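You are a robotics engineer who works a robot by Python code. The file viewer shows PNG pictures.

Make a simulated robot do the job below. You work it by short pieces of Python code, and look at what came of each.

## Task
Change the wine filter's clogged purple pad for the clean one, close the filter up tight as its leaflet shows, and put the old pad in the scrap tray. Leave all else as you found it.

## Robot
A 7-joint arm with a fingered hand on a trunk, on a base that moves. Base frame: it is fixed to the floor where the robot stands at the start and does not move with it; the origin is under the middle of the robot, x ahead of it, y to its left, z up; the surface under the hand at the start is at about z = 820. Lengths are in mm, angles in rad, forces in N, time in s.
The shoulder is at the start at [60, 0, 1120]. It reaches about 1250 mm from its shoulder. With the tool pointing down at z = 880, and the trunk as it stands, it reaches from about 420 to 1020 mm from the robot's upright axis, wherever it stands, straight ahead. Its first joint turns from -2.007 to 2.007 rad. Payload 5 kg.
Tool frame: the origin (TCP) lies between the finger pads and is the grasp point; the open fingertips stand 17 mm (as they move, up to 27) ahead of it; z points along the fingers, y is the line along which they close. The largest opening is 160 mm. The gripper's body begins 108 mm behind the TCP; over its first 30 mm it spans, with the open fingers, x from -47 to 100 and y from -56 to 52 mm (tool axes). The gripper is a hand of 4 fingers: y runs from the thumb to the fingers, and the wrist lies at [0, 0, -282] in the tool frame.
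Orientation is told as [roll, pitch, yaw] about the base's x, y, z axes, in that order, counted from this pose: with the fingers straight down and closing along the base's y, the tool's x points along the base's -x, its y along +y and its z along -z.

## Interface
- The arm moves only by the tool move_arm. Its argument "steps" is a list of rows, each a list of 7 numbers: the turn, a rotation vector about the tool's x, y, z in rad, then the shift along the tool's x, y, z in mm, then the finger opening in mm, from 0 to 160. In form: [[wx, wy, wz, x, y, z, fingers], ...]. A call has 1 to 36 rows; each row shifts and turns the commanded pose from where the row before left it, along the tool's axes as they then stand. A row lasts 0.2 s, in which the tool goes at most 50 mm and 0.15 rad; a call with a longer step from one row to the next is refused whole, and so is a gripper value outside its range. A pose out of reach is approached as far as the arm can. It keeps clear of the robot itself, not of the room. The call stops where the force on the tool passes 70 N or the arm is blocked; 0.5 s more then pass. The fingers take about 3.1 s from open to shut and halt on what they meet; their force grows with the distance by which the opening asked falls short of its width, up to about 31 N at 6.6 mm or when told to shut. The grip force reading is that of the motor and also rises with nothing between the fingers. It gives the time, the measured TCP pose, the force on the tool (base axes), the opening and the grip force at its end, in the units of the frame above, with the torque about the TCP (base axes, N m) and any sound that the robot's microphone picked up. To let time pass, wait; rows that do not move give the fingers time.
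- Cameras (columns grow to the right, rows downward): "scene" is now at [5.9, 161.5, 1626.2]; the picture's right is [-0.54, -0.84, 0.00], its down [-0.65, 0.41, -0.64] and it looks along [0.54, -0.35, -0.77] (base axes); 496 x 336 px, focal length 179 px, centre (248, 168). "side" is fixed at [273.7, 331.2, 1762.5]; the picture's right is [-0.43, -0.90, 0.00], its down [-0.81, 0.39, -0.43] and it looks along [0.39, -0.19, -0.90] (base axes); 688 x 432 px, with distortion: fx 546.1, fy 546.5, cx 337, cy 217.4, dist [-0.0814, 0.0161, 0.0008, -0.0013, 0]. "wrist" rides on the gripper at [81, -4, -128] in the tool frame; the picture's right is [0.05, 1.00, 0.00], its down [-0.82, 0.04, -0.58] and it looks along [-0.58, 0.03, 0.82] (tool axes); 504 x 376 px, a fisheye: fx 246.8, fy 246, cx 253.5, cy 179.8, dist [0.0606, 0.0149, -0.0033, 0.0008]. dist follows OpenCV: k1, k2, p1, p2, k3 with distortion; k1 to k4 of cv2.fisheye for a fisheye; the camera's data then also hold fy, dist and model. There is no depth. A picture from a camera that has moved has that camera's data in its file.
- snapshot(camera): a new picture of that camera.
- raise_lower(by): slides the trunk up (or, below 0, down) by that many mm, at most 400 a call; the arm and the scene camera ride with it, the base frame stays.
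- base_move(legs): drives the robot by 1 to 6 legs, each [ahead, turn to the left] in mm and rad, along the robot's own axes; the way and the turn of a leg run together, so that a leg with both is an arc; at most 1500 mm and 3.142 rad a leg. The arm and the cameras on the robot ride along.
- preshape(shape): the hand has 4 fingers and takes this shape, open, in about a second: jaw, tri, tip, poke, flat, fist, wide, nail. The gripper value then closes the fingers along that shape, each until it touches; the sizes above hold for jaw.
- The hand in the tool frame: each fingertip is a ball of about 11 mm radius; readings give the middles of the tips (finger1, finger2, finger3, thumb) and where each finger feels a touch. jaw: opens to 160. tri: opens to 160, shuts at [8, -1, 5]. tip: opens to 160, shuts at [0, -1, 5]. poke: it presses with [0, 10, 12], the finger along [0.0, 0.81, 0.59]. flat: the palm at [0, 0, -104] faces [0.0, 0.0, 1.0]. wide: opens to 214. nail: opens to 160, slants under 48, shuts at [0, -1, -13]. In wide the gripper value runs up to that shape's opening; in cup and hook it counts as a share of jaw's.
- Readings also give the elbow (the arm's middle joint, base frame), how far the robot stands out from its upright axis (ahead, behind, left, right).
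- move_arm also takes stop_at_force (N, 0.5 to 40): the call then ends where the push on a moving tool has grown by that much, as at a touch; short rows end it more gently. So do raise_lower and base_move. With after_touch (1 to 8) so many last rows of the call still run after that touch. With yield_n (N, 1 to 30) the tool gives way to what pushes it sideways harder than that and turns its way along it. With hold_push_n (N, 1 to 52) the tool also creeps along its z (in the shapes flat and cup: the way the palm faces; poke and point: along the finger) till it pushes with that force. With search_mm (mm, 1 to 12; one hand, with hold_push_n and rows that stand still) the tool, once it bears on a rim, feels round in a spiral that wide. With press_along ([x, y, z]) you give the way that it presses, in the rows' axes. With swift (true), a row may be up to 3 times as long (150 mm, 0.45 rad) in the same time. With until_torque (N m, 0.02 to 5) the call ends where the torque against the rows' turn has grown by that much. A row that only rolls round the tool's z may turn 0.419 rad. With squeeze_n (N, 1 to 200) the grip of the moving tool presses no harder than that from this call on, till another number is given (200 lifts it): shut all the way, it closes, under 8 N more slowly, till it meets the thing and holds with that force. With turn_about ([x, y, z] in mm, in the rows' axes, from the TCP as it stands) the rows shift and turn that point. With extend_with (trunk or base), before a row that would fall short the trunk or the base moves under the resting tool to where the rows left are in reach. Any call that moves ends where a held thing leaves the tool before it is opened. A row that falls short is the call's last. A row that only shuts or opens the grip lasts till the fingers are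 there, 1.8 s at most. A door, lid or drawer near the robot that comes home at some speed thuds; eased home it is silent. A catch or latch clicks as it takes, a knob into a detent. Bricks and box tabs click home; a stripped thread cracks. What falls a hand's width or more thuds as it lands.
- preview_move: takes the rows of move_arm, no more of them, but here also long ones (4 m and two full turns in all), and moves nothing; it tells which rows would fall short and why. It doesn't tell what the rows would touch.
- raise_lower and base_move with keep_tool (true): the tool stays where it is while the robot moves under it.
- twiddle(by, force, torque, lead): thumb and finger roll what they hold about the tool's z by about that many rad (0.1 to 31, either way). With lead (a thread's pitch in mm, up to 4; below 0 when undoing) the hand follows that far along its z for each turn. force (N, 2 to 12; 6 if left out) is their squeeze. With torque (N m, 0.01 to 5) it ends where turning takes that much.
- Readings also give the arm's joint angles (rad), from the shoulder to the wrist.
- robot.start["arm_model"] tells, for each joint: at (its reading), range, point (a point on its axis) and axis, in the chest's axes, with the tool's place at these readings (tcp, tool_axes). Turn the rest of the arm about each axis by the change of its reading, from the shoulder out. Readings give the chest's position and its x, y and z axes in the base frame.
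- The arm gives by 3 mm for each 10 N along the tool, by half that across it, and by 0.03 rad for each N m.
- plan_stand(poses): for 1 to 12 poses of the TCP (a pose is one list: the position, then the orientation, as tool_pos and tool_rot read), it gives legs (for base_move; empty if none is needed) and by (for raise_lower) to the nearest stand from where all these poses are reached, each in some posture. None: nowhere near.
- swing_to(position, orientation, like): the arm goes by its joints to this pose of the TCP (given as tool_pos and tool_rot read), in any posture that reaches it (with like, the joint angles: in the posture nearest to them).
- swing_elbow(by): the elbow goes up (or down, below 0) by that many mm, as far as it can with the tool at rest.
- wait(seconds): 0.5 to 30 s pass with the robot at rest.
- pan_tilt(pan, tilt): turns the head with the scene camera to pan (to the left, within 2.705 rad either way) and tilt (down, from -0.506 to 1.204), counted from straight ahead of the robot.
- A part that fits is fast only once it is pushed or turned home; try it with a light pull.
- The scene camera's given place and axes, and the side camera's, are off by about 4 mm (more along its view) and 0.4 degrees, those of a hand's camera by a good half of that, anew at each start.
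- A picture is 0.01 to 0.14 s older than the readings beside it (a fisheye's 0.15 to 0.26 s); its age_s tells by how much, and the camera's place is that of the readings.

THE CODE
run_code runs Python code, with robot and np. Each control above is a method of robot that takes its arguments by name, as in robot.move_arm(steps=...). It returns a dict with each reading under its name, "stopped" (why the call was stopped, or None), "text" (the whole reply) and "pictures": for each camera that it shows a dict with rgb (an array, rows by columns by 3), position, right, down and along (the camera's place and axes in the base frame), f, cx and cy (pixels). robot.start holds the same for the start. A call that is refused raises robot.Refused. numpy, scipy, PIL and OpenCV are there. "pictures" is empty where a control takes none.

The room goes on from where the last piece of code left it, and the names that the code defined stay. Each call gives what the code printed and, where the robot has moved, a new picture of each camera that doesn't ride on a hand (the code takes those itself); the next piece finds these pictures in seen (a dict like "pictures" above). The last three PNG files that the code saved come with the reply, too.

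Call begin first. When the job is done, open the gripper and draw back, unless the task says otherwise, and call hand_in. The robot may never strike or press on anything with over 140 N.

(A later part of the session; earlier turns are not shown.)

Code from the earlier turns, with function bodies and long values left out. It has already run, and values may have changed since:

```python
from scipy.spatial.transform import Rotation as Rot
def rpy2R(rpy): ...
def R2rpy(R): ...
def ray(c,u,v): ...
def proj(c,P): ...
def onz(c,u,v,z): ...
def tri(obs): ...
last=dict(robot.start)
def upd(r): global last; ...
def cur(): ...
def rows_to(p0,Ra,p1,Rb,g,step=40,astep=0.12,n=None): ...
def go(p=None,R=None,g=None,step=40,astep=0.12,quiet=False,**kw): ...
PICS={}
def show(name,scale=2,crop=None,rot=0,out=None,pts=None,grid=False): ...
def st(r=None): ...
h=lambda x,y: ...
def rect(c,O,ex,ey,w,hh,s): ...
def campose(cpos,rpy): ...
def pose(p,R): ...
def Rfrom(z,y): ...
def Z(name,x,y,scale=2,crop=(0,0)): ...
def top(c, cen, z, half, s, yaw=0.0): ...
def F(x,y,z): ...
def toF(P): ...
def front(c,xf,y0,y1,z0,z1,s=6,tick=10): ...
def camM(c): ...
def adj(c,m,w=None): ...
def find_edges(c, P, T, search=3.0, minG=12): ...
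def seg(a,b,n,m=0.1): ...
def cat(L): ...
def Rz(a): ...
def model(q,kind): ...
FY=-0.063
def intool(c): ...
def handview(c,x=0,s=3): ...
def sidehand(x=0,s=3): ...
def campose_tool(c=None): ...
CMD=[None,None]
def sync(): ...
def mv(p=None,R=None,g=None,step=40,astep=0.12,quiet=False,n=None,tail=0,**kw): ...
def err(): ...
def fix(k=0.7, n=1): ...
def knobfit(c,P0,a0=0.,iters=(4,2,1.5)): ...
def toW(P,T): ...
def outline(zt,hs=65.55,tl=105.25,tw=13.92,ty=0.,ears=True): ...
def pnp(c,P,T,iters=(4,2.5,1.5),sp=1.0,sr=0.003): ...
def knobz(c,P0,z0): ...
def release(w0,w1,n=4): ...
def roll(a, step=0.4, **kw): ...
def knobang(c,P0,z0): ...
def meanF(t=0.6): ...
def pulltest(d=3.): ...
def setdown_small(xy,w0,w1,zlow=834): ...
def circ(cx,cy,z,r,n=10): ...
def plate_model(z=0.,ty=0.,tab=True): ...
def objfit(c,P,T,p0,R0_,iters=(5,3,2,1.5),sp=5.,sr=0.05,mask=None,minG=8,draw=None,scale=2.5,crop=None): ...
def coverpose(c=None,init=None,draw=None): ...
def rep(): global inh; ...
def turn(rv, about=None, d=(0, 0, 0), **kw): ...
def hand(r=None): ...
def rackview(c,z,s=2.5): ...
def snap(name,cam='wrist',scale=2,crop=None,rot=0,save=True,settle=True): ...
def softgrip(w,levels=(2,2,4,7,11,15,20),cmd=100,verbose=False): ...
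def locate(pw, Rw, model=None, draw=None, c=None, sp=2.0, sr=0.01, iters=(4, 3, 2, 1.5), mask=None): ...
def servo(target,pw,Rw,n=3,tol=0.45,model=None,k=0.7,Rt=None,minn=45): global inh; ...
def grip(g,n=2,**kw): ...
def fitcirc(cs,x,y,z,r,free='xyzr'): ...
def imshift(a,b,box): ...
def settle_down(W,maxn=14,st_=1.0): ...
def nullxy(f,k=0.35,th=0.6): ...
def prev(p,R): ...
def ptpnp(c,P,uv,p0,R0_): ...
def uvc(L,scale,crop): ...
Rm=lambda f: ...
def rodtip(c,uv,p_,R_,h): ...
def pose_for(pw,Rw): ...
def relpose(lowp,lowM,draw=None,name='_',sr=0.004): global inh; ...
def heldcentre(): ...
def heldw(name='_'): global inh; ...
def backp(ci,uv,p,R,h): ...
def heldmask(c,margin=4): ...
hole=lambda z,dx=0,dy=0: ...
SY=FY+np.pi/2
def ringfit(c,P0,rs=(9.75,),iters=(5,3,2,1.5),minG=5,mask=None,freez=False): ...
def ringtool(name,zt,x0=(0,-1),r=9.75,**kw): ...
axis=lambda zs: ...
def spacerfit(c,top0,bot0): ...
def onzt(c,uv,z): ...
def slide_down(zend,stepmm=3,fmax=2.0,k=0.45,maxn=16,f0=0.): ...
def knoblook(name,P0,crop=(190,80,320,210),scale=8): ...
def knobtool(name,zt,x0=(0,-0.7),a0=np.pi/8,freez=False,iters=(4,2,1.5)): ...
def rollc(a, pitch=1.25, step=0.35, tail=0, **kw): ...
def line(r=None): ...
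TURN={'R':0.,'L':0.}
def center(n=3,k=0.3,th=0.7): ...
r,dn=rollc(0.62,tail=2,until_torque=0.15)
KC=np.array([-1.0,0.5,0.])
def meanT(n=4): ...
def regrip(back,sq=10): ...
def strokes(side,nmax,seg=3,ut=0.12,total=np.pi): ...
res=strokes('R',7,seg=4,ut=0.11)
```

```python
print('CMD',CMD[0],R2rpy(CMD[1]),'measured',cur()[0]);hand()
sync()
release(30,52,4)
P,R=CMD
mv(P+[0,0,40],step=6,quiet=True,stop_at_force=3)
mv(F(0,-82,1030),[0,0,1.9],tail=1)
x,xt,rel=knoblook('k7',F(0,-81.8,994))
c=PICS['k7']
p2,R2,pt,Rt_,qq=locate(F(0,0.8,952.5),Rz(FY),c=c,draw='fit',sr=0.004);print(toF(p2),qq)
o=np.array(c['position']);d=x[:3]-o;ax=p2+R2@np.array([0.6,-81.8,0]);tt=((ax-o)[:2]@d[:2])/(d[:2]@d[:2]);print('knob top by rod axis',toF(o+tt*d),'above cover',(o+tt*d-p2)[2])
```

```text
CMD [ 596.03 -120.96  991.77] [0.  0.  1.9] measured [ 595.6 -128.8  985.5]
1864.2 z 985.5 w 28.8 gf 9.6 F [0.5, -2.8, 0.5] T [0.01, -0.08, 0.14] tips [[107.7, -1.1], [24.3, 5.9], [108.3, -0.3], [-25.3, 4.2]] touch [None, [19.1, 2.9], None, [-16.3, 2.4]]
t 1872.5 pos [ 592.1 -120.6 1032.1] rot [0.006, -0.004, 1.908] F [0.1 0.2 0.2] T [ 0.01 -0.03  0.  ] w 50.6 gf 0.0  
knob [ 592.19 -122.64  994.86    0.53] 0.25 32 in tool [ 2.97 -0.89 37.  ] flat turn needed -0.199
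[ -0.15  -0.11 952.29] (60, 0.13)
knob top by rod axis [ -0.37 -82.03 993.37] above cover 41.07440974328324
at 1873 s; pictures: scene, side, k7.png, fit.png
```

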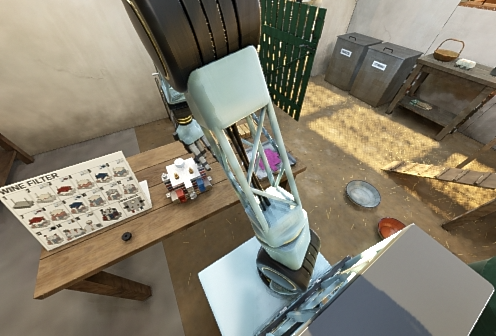

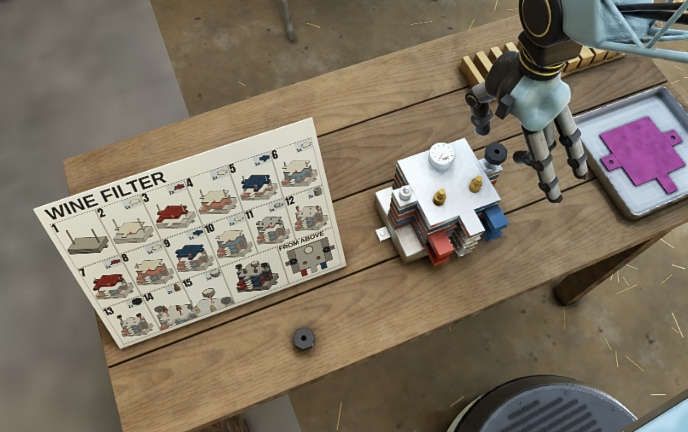

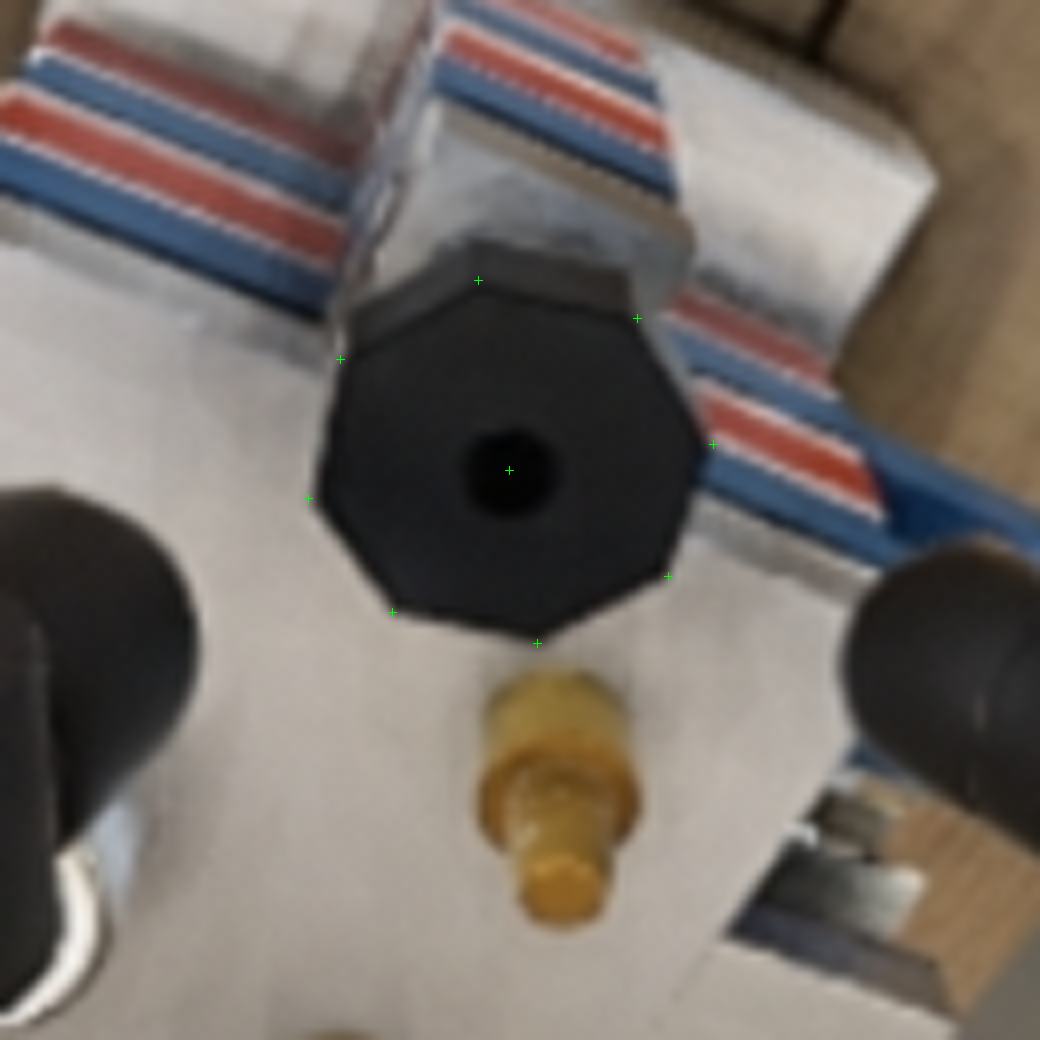

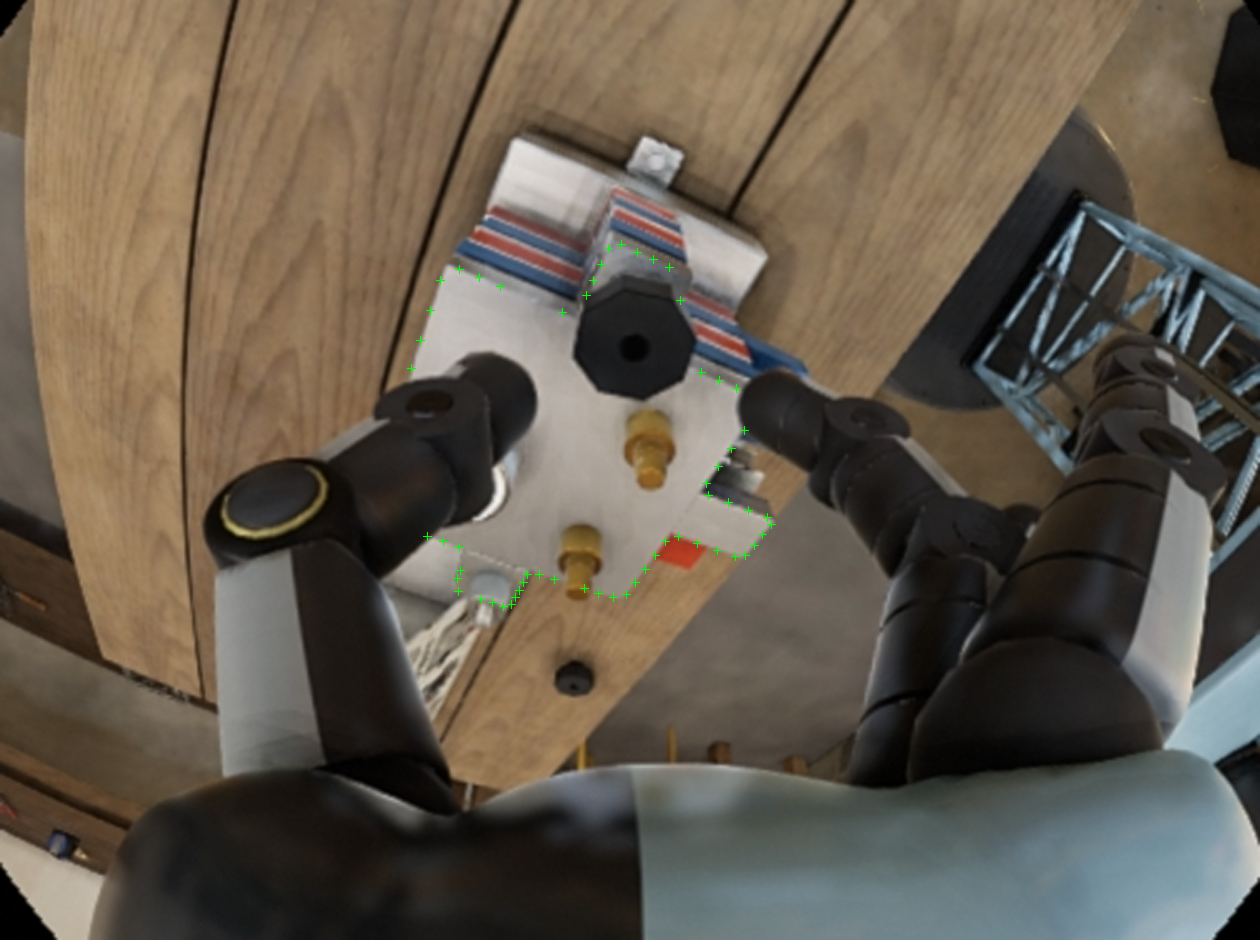

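```python
ANG_R=x[3]
P,R=CMD
mv([P[0],P[1],1080],step=20,quiet=True)
roll(2.2);roll(2.0)
print(last['joint angles'],R2rpy(CMD[1]))
mv([510,60,1075],[0,0,SY-0.6],quiet=True)
mv([484.7,284.8,1075],[0,0,SY],quiet=True)
fix(0.6)
mv([484.7,284.8,875],step=25,tail=1);print(last['joint angles'])
x,xt,rel=knoblook('k0',[484.7,284.8,843.5])
```

```text
[0.066, 0.26, 0.187, 1.923, -0.059, 0.963, -1.258] [ 0.    0.   -0.18]
t 1886.3 pos [482.4 285.  876.1] rot [0.005, -0.001, 1.506] F [ 0.7  0.5 -0.3] T [-0.02  0.01  0.02] w 50.6 gf 0.1  
[-0.419, 0.691, 0.482, 1.85, -0.463, 0.716, -1.918]
knob [484.61 285.38 844.64   1.01] 0.75 23 in tool [-0.41 -2.98 30.62] flat turn needed -0.1
at 1887 s; pictures: scene, side, k0.png
```

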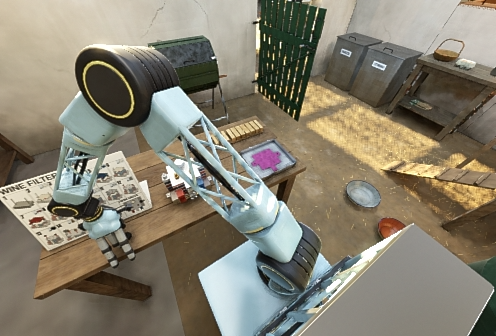

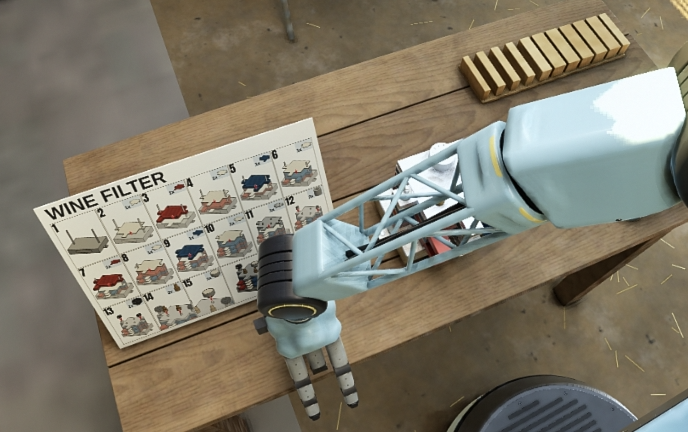

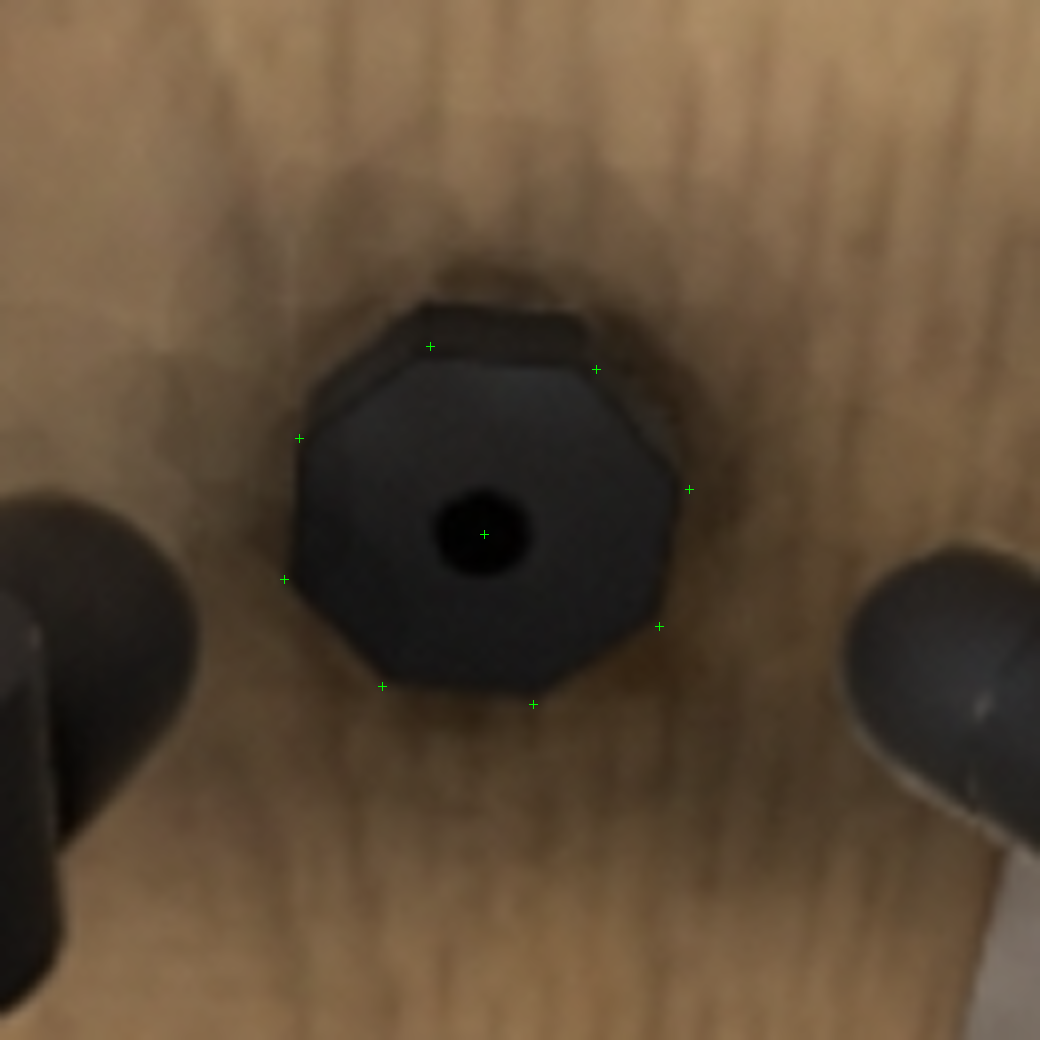

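```python
P,R=CMD
mv(P+R@np.array([-1.2,-3.2,28]),Rz(-0.02)@R,step=6,quiet=True,tail=1)
P,R=CMD
r=mv(P+[0,0,-11],step=1,stop_at_force=2.5);print(meanF())
x=knobtool('k1',-3.3,x0=(0,0))
```

```text
t 1890.8 pos [485.9 285.6 838.1] rot [0.005, 0.003, 1.489] F [-0.9 -0.2  1.3] T [ 0.   -0.01  0.02] w 51.0 gf 0.0 STOP stopped in row 11: the force on the tool changed by as much as was asked; the commanded pose now lies on the row's line, as far along as the tool got
    touch : [None, [-3.4, 35.0, 19.5], None, [-3.5, -43.0, 18.9]]
    stopped in row 11 : the force on the tool changed by as much as was asked; the commanded pose now lies on the row's line, as far along as the tool got
[-0.16 -0.2   0.48]
knob in tool [-1.23  1.36 -3.29] angle 0.072 2.39 31
at 1892 s; pictures: scene, side, k1.png
```

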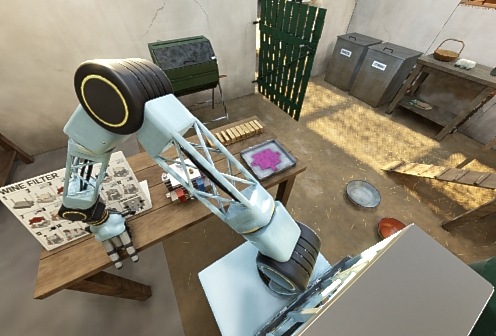

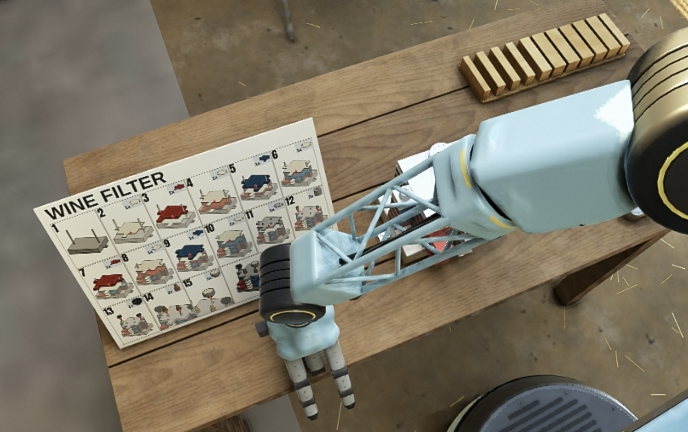

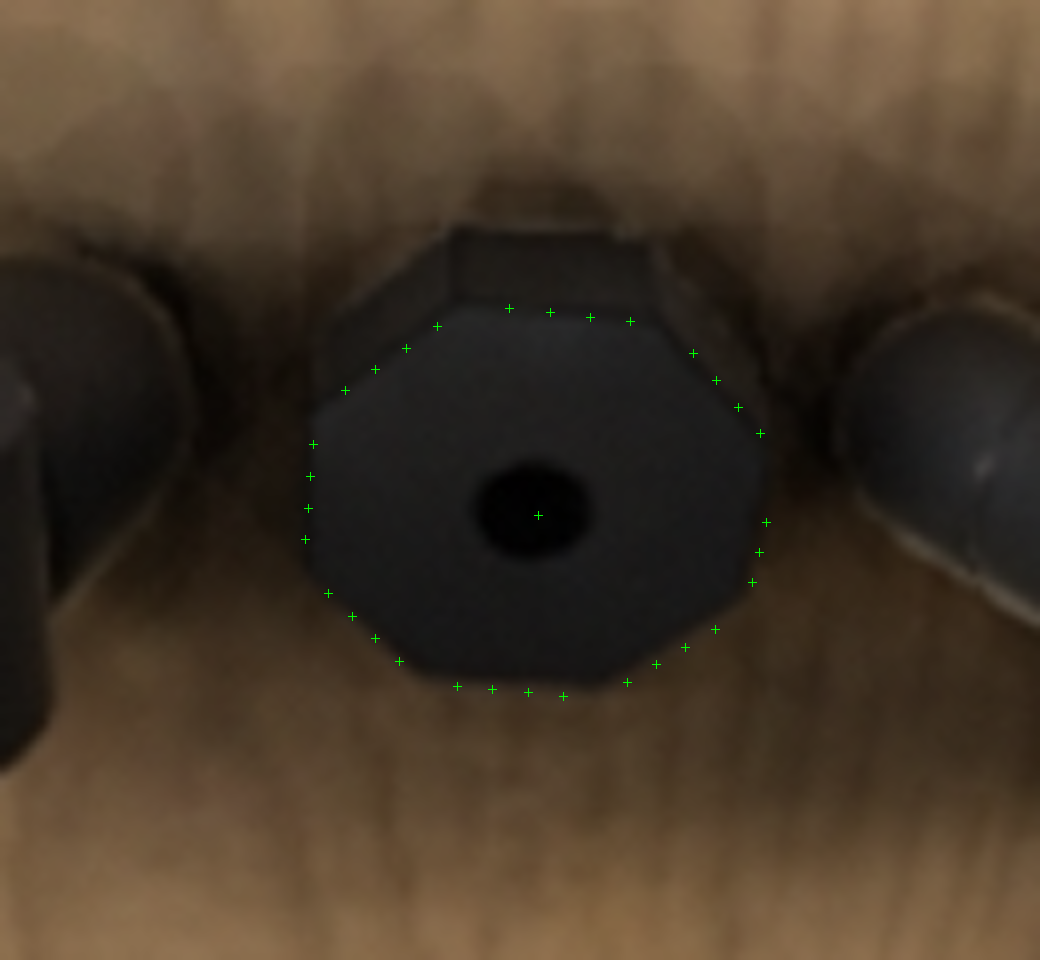

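```python
P,R=CMD
mv(P+R@np.array([-0.9,0.4,-0.6]),R@Rot.from_rotvec([0,0,0.02]).as_matrix(),quiet=True,tail=1)
grip(43,2)
for sq in (2,2,4,7,10):
    r=grip(26,3,squeeze_n=sq)
hand()
P,R=CMD
mv(P+[0,0,25],step=5,quiet=True,tail=1);hand()
x=knobtool('k2',-1.8,x0=(0,0.6));KH=x[:3].copy()
mv([485,285,1075],step=25,quiet=True)
mv([510,60,1075],[0,0,1.12],quiet=True)
R=rpy2R([0,0,1.12])
mv(F(0,81.6,1075)-R@np.array([KH[0],KH[1],0]),R,quiet=True)
P,R=CMD
mv([P[0],P[1],1052],step=12,tail=1);print(last['joint angles'])
c=snap('k3',save=False);P,R=campose_tool(c)
p_,R_,pt,Rt_,qq=locate(F(0,0.8,952.5),Rz(FY),c=c,draw='fit',sr=0.004,mask=lambda uv:uv[:,1]<135);print(toF(p_),Rot.from_matrix(Rz(-FY)@R_).as_rotvec()*1e3,qq)
show('k3',12,crop=(215,85,305,180),out='z0',pts=np.array([F(0,81.6,982.5),F(0,81.6,970.5)]))
print('knob bottom',toF(P+R@(KH+[0,0,24])))
```

```text
1899.2 z 840.2 w 30.7 gf 10.2 F [0.8, 0.4, -0.6] T [0.02, -0.02, 0.01] tips [[94.4, 4.3], [24.4, 5.8], [95.1, 4.6], [-28.8, 3.7]] touch [None, [16.8, 6.6], None, [-17.8, 4.4]]
1900.6 z 863.3 w 30.4 gf 10.0 F [0.1, -0.9, 0.1] T [-0.01, -0.01, 0.03] tips [[94.4, 4.3], [24.4, 5.8], [95.1, 4.6], [-28.8, 3.7]] touch [None, [17.0, 6.1], None, [-18.4, 3.2]]
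knob in tool [ 0.18 -0.64 -1.8 ] angle 0.039 1.75 24
t 1907.0 pos [ 601.8   43.3 1050.9] rot [-0.001, 0.0, 1.119] F [ 0.   0.  -0.6] T [ 0.01 -0.01  0.01] w 29.8 gf 9.7  
    touch : [None, [-0.1, 17.0, 5.9], None, [-0.7, -18.3, 4.1]]
[0.007, 0.396, 0.456, 1.84, -0.213, 0.953, -2.152]
[  0.63   0.71 952.08] [ 1.17 -0.7  -7.9 ] (39, 0.17)
knob bottom [  -0.09   82.62 1028.74]
at 1908 s; pictures: scene, side, k2.png, fit.png, z0.png
```

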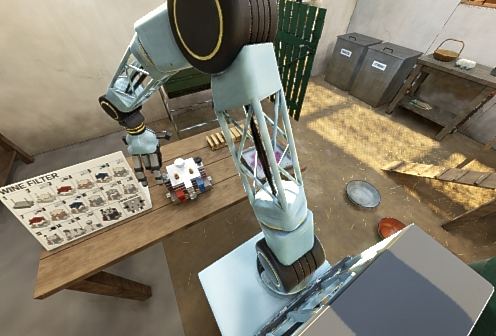

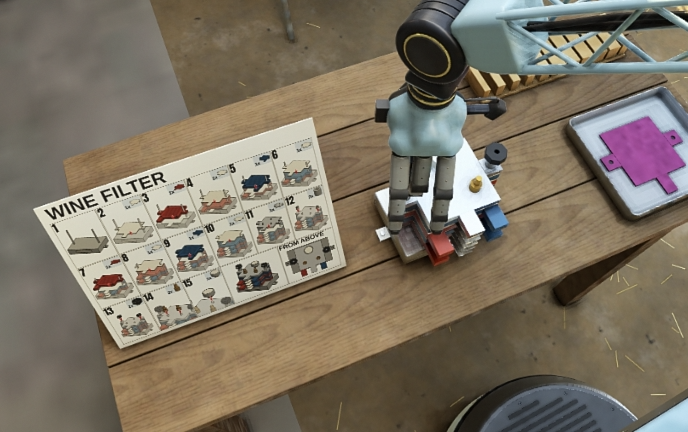

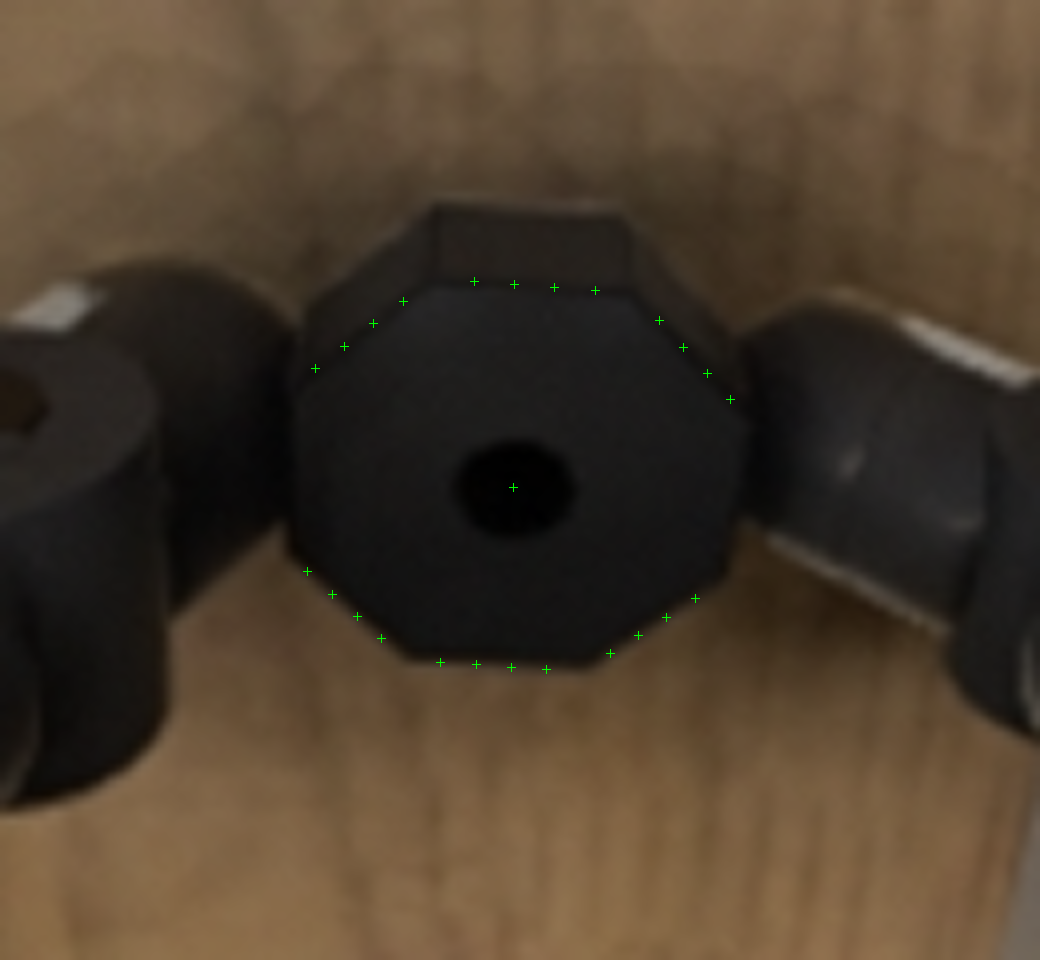

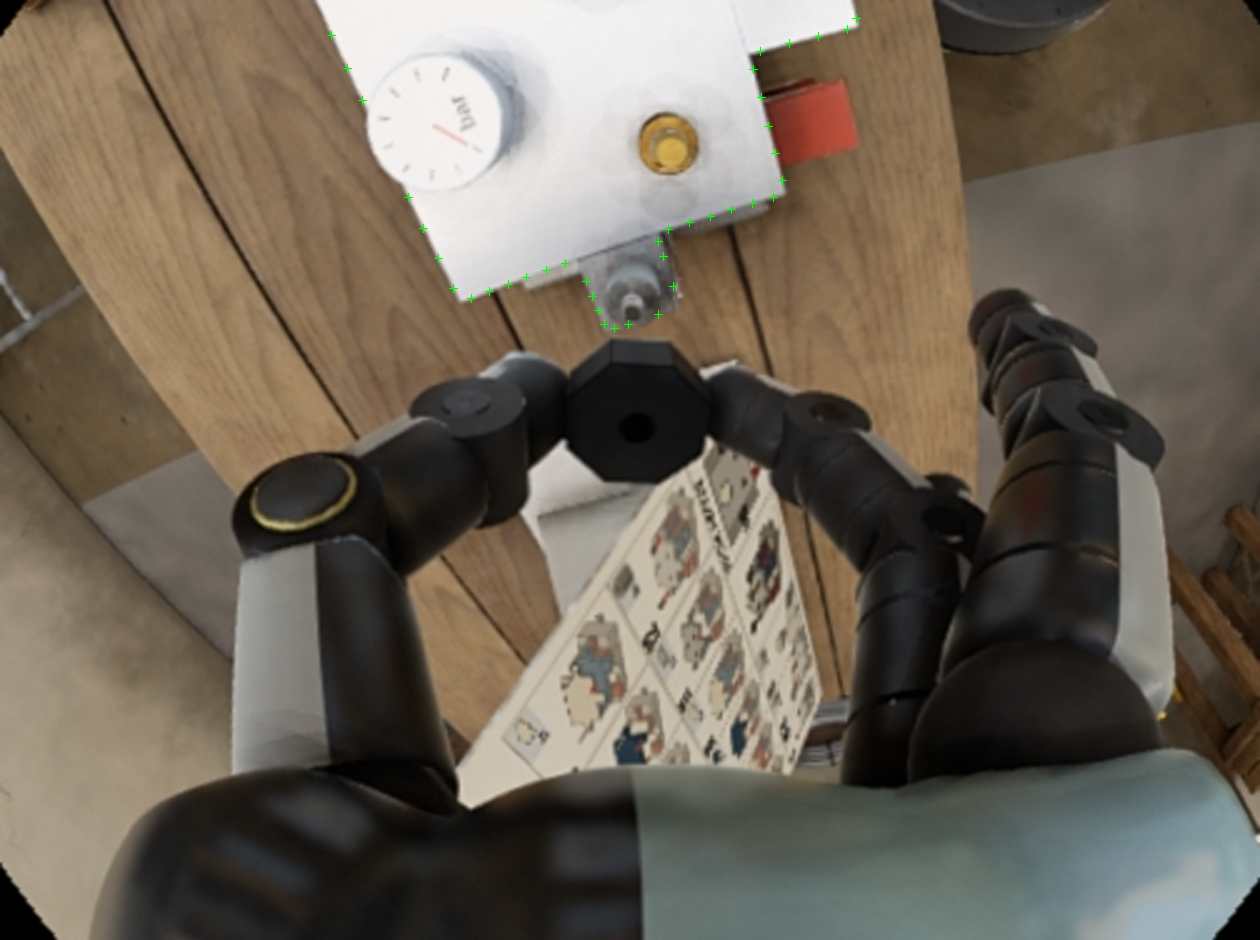

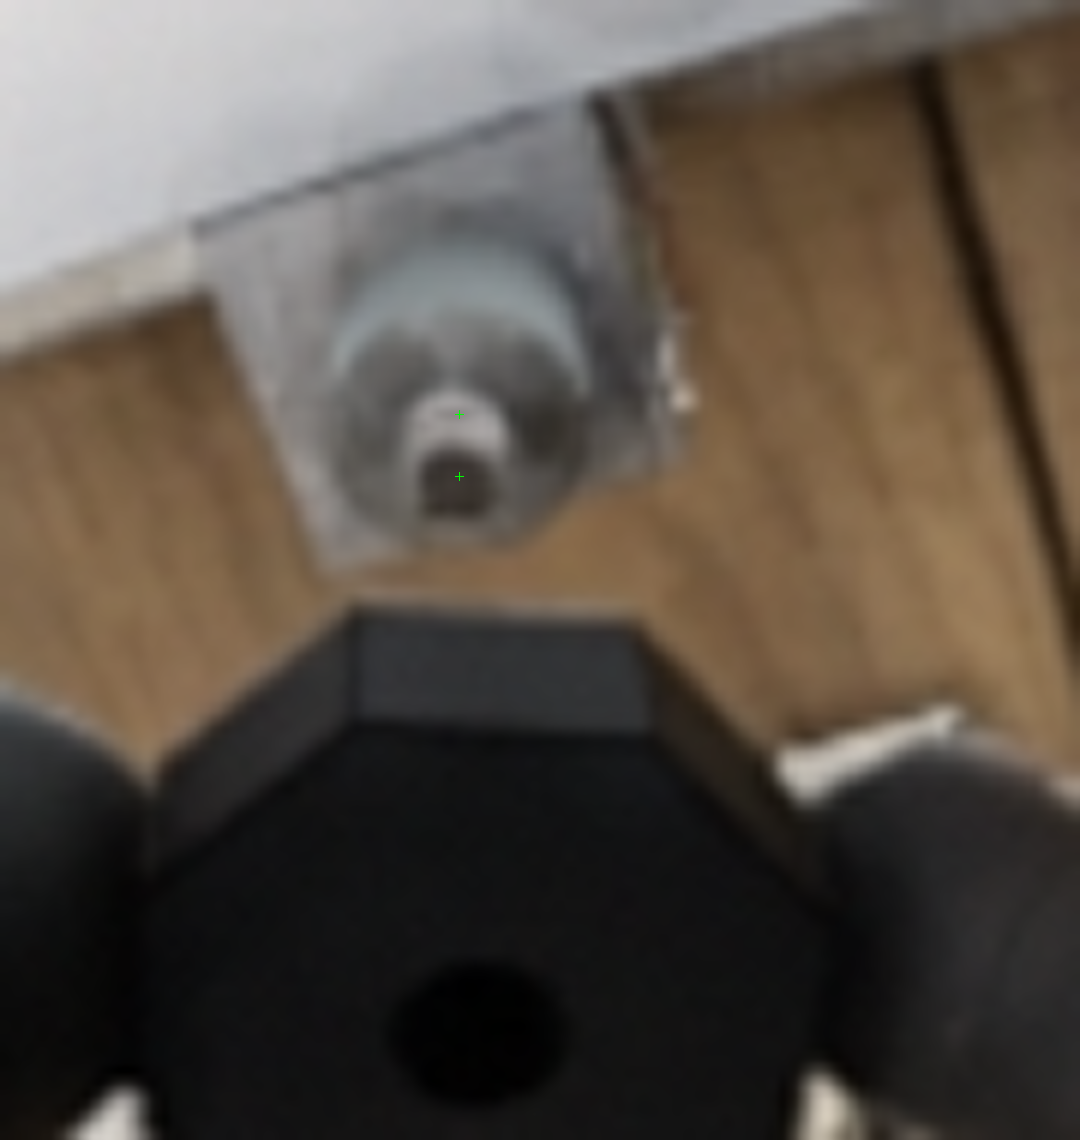

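```python
tipw=onzt(c,uvc([(458,483)],12,(215,85))[0],p_[2]+30.3);bw=P+R@(KH+[0,0,24])
print('tip',toF(tipw),'bottom',toF(bw),'tip in cover frame',R_.T@(tipw-p_))
TIPL=R_.T@(tipw-p_)
d=toF(tipw)-toF(bw)
turn([0,0,0],d=(d[0],d[1],-41),step=8)
c=snap('k4',save=False);P,R=campose_tool(c)
p2,R2,pt,Rt_,qq=locate(p_,R_,c=c,sr=0.004,mask=lambda uv:uv[:,1]<135);print(toF(p2),Rot.from_matrix(Rz(-FY)@R2).as_rotvec()*1e3,qq)
d=toF(p2+R2@TIPL)-toF(P+R@(KH+[0,0,24]));print('residual',d)
d=np.clip(0.7*d,-1.2,1.2)
turn([0,0,0],d=(d[0],d[1],-3))
slide_down(992,1.3,fmax=1.5,maxn=16)
x=knobtool('k5',-1.8,x0=KH[:2]);hand()
```

```text
tip [  0.25  82.16 982.38] bottom [  -0.09   82.62 1028.74] tip in cover frame [-1.   81.48 30.21]
[ -0.58   0.32 952.58] [ 2.44 -1.72 -7.76] (31, 0.11)
residual [-0.29 -0.99 -6.7 ]
   [ 0.17  0.09 -0.39] [603.5, 42.5, 1008.1] T [-0.02, -0.02, 0.03] w 29.8
   [-0.01 -0.2  -0.18] [601.2, 42.7, 1005.5] T [0.01, -0.03, 0.01] w 29.8
   [ 0.24 -0.18 -0.25] [602.5, 41.6, 1004.4] T [0.01, -0.01, 0.01] w 29.8
   [-0.19  0.06 -0.21] [602.8, 42.0, 1004.4] T [0.02, -0.01, 0.0] w 29.8
   [-0.2  -0.13 -0.41] [601.4, 41.4, 1002.8] T [0.01, -0.02, 0.01] w 29.8
   [-0.11 -0.38 -0.15] [602.4, 41.5, 1000.2] T [0.01, 0.01, 0.0] w 29.8
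   [-0.15 -0.15 -0.5 ] [601.6, 42.0, 1000.3] T [-0.02, -0.05, -0.02] w 29.8
   [-0.16 -0.02 -0.3 ] [602.9, 41.8, 998.9] T [-0.02, -0.01, -0.04] w 29.8
   [ 0.9  0.7 -1.2] [602.7, 41.1, 997.0] T [0.04, 0.06, 0.0] w 29.9
   [ 0.26 -0.11 -0.01] [602.7, 41.1, 996.8] T [0.0, 0.05, 0.0] w 29.9
   [-0.3  -1.19  2.98] [602.8, 41.2, 996.5] T [0.03, 0.04, 0.0] w 29.9
  bears
knob in tool [ 0.21 -0.36 -1.81] angle 0.021 0.34 24
1921.5 z 996.5 w 29.9 gf 10.1 F [-0.7, -0.7, 2.7] T [0.03, 0.04, -0.03] tips [[94.4, 4.3], [24.4, 5.8], [95.1, 4.6], [-28.8, 3.7]] touch [None, [16.5, 6.0], None, [-18.3, 4.3]]
at 1922 s; pictures: scene, side, k5.png
```

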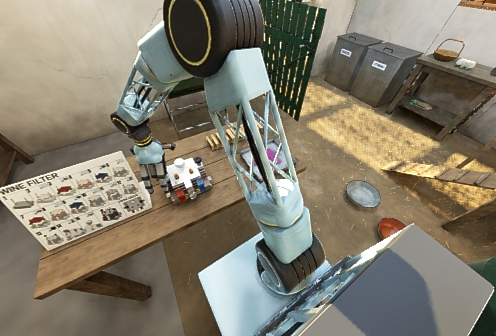

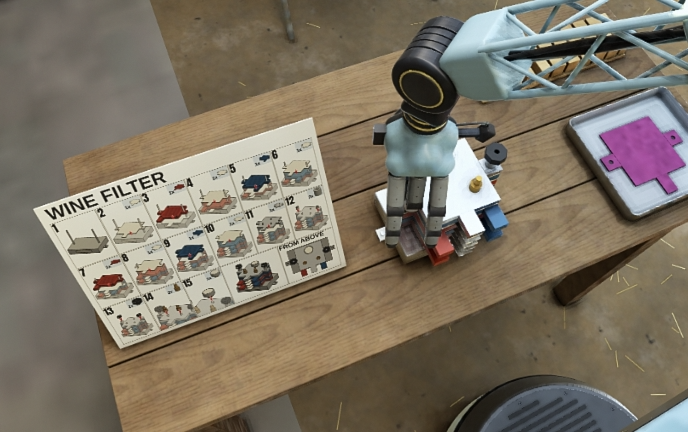

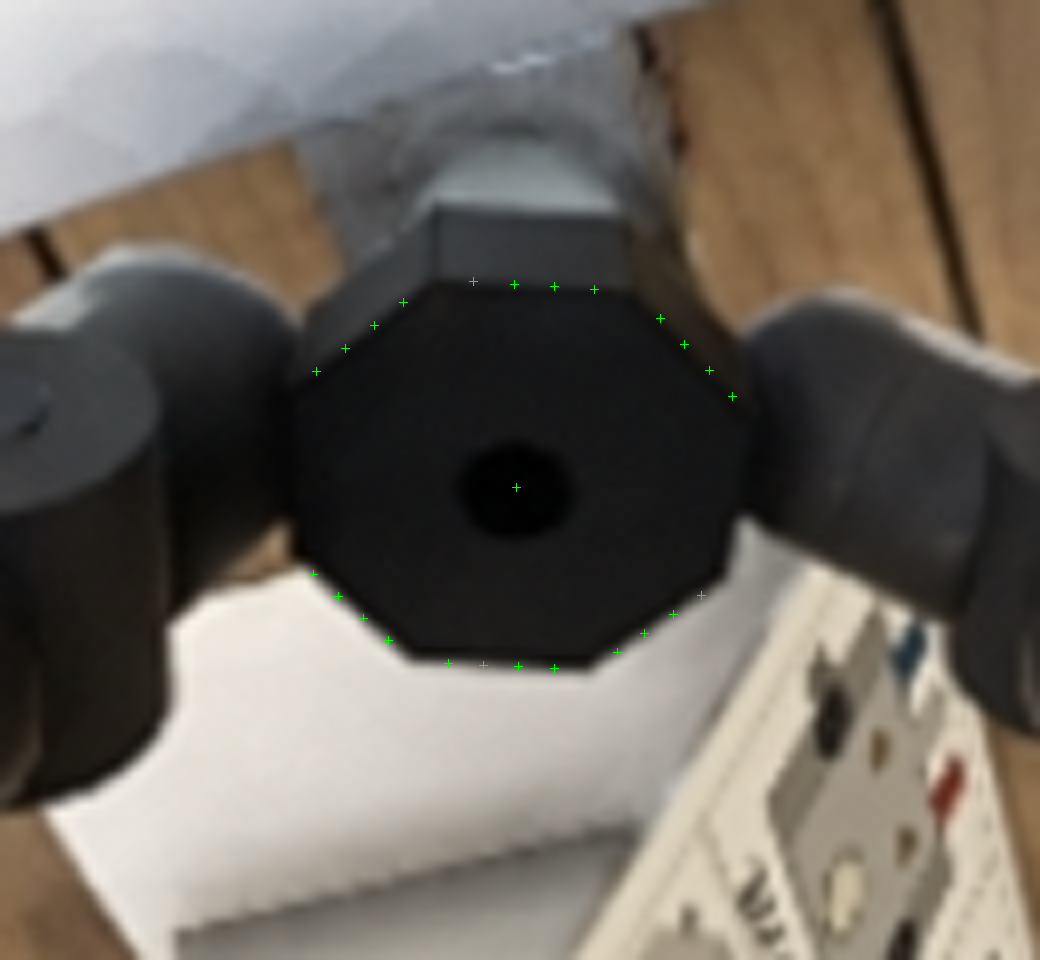

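```python
KC=np.array([-0.1,-0.4,0.])
mv(CMD[0]+[0,-0.3,0],quiet=True,tail=1)
for i in range(8):
    r,dn=rollc(np.pi/8,step=0.2,tail=2);TURN['L']+=dn;line()
    f=np.array(r.get('mean force',r['contact_force']))
    if r['stopped'] or abs(r['wrist_torque'][2])>0.14 or np.abs(f).max()>7: print('look');break
    if np.abs(f[:2]).max()>2: mv(CMD[0]+nullxy(f,k=0.2),quiet=True)
    if i==4: snap('sd',cam='side',scale=4,crop=(270,60,540,290))
print(center());print(last['joint angles'],TURN)
free=pulltest(2.5)
```

```text
t 1922.9 yaw 0.73 pos [602.7, 42.5, 996.9] F [-0.56, -0.26, 3.05] T [0.01, 0.04, 0.03] w 30.2 {}
   t 1923.8 yaw 0.34 pos [602.8, 42.6, 996.7] F [-0.76, -0.96, 3.15] T [0.02, 0.0, 0.06] w 30.1 {}
   t 1924.7 yaw -0.06 pos [602.9, 42.8, 996.6] F [0.31, -0.19, 3.52] T [0.05, 0.02, 0.05] w 30.1 {}
   t 1925.6 yaw -0.45 pos [603.0, 42.7, 996.5] F [-0.26, -0.5, 2.67] T [0.03, -0.02, 0.03] w 29.8 {}
   t 1926.5 yaw -0.85 pos [603.2, 42.8, 996.4] F [-0.25, -0.22, 2.68] T [0.04, -0.04, 0.02] w 30.0 {}
   t 1927.4 yaw -1.24 pos [602.0, 42.4, 996.1] F [-0.41, -0.59, 2.87] T [0.01, -0.04, 0.03] w 30.1 {}
   t 1928.3 yaw -1.63 pos [602.2, 42.1, 996.3] F [1.58, 1.76, 0.68] T [0.0, 0.0, 0.04] w 29.7 {}
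   t 1929.2 yaw -2.03 pos [602.3, 42.0, 996.2] F [1.53, 1.55, 1.68] T [0.01, -0.01, 0.01] w 29.5 {}
[-2.05  0.95  0.65]
[-0.567, 0.442, -0.264, 1.88, 0.15, 0.836, 0.672] {'R': np.float64(28.27693851043735), 'L': 3.141592653589793}
pull [-1.1   0.29  2.63] [-0.71 -0.29 -3.25] [604.9, 41.2, 996.7] held
at 1934 s; pictures: scene, side, sd.png
```

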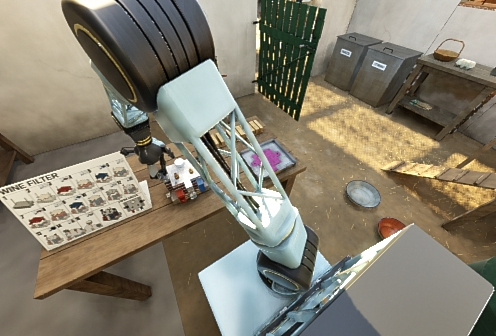

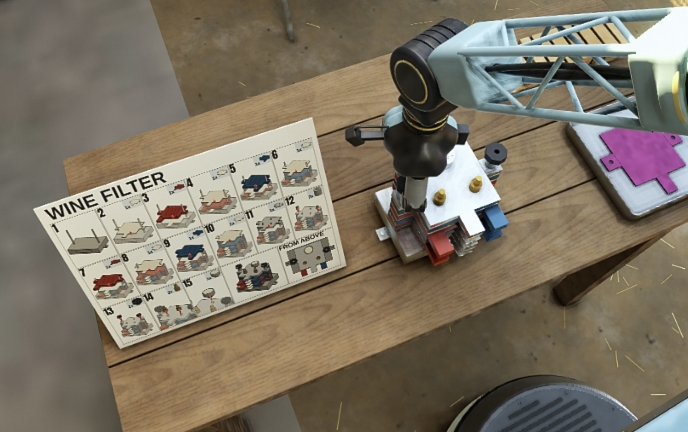

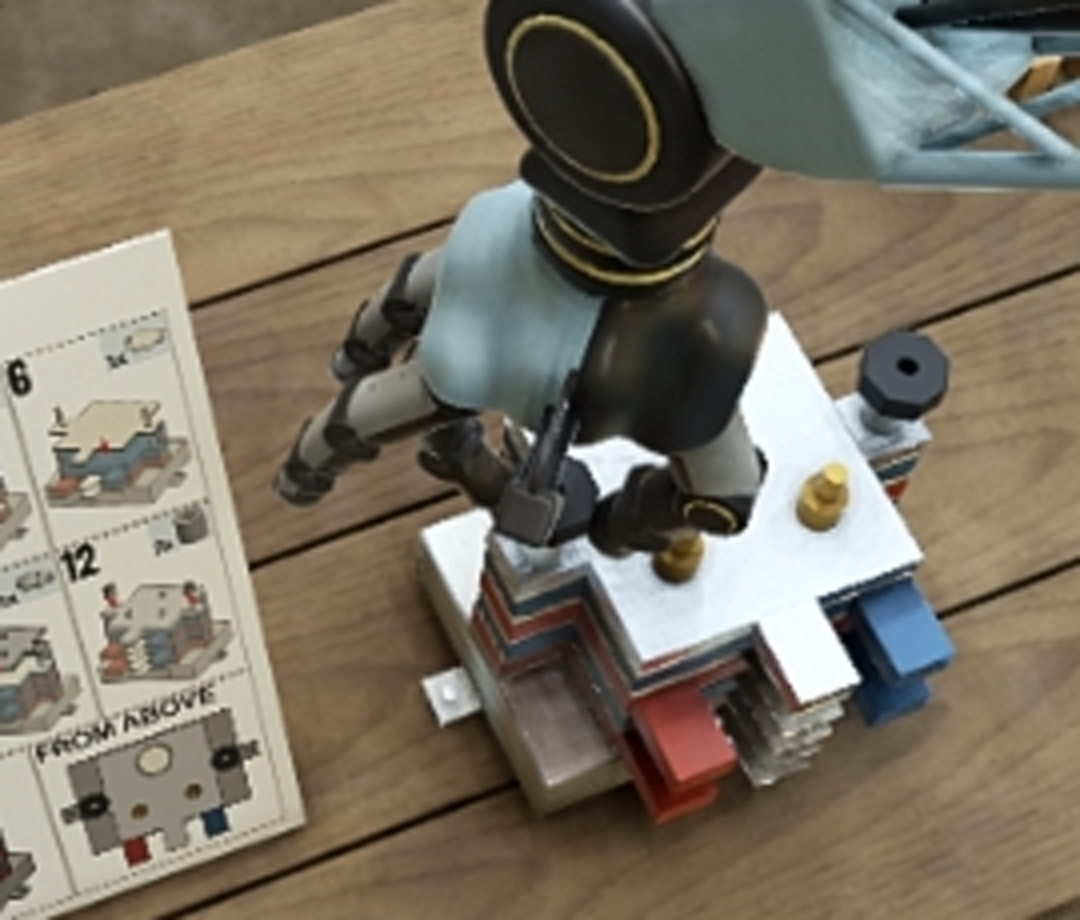

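```python
def regripL(back,sq=10,up=35):
    release(33,50,3)
    P=CMD[0].copy();mv(P+[0,0,up],step=12,quiet=True)
    rollc(-back,pitch=0,step=0.4)
    mv(CMD[0]-[0,0,up],step=10,quiet=True,tail=1)
    grip(42,1)
    grip(26,3,squeeze_n=3);grip(26,3,squeeze_n=sq)
LOG=[]
def strokesL(nmax,seg=4,tmax=0.135,total=np.pi):
    for s in range(nmax):
        regripL(total);f=center(2,th=1.0);print('stroke',s,'regrip',f,'w',last['gripper_width'])
        for i in range(seg):
            r,dn=rollc(total/seg,tail=2,step=0.27);TURN['L']+=dn;line();LOG.append((TURN['L'],r['wrist_torque'][2]))
            f=np.array(r.get('mean force',r['contact_force']))
            if r['stopped'] or r['wrist_torque'][2]>tmax or np.abs(f).max()>7: return (i+1)*total/seg
            if np.abs(f[:2]).max()>2.5: mv(CMD[0]+nullxy(f,k=0.2),quiet=True)
    return None
mv(CMD[0]+[0,0,0.8],quiet=True)
res=strokesL(3);print(res,TURN)
x=knobtool('k6',-1.8,x0=KC[:2])
```

```text
stroke 0 regrip [ 0.79 -0.47  0.28] w 31.6
   t 1946.4 yaw 0.33 pos [602.9, 42.4, 995.0] F [0.09, -0.43, 0.1] T [0.04, 0.01, 0.04] w 31.3 {}
   t 1947.5 yaw -0.46 pos [602.4, 42.5, 995.2] F [0.12, -0.24, 0.49] T [0.03, -0.02, 0.04] w 31.2 {}
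   t 1948.6 yaw -1.24 pos [602.6, 42.3, 995.0] F [0.06, -1.48, 0.26] T [-0.01, -0.06, 0.02] w 31.2 {}
   t 1949.7 yaw -2.02 pos [602.7, 42.1, 994.9] F [-0.82, -1.83, -0.11] T [-0.04, -0.01, 0.03] w 31.2 {}
stroke 1 regrip [ 0.99 -0.45  0.17] w 31.0
   t 1961.3 yaw 0.33 pos [603.1, 42.5, 994.2] F [0.58, -0.51, 0.57] T [0.05, -0.03, 0.05] w 30.6 {}
   t 1962.4 yaw -0.45 pos [603.5, 42.8, 994.1] F [0.49, -0.14, -0.13] T [-0.01, -0.03, 0.04] w 30.5 {}
   t 1963.5 yaw -1.24 pos [603.9, 43.1, 995.5] F [0.56, -0.63, 1.22] T [0.04, -0.02, 0.03] w 30.5 {}
   t 1964.6 yaw -2.02 pos [604.3, 42.8, 995.3] F [-0.29, -1.43, 0.78] T [0.01, -0.01, 0.01] w 30.5 {}
stroke 2 regrip [ 0.67 -0.47 -0.02] w 30.0
   t 1976.2 yaw 0.33 pos [603.9, 42.0, 992.3] F [0.73, -0.18, -0.09] T [0.0, -0.02, 0.06] w 30.1 {}
   t 1977.3 yaw -0.45 pos [604.0, 41.9, 992.1] F [0.6, -1.01, 0.29] T [0.01, -0.02, 0.03] w 30.1 {}
   t 1978.4 yaw -1.24 pos [604.0, 41.6, 992.0] F [-0.58, -1.02, -0.33] T [-0.03, -0.02, 0.02] w 30.1 {}
   t 1979.5 yaw -2.03 pos [603.9, 41.5, 991.8] F [-0.61, -0.65, 1.14] T [0.02, 0.0, 0.02] w 30.1 {}
None {'R': np.float64(28.27693851043735), 'L': 12.566370614359176}
knob in tool [-0.86 -0.14 -1.8 ] angle -0.036 0.7 24
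at 1980 s; pictures: scene, side, k6.png
```

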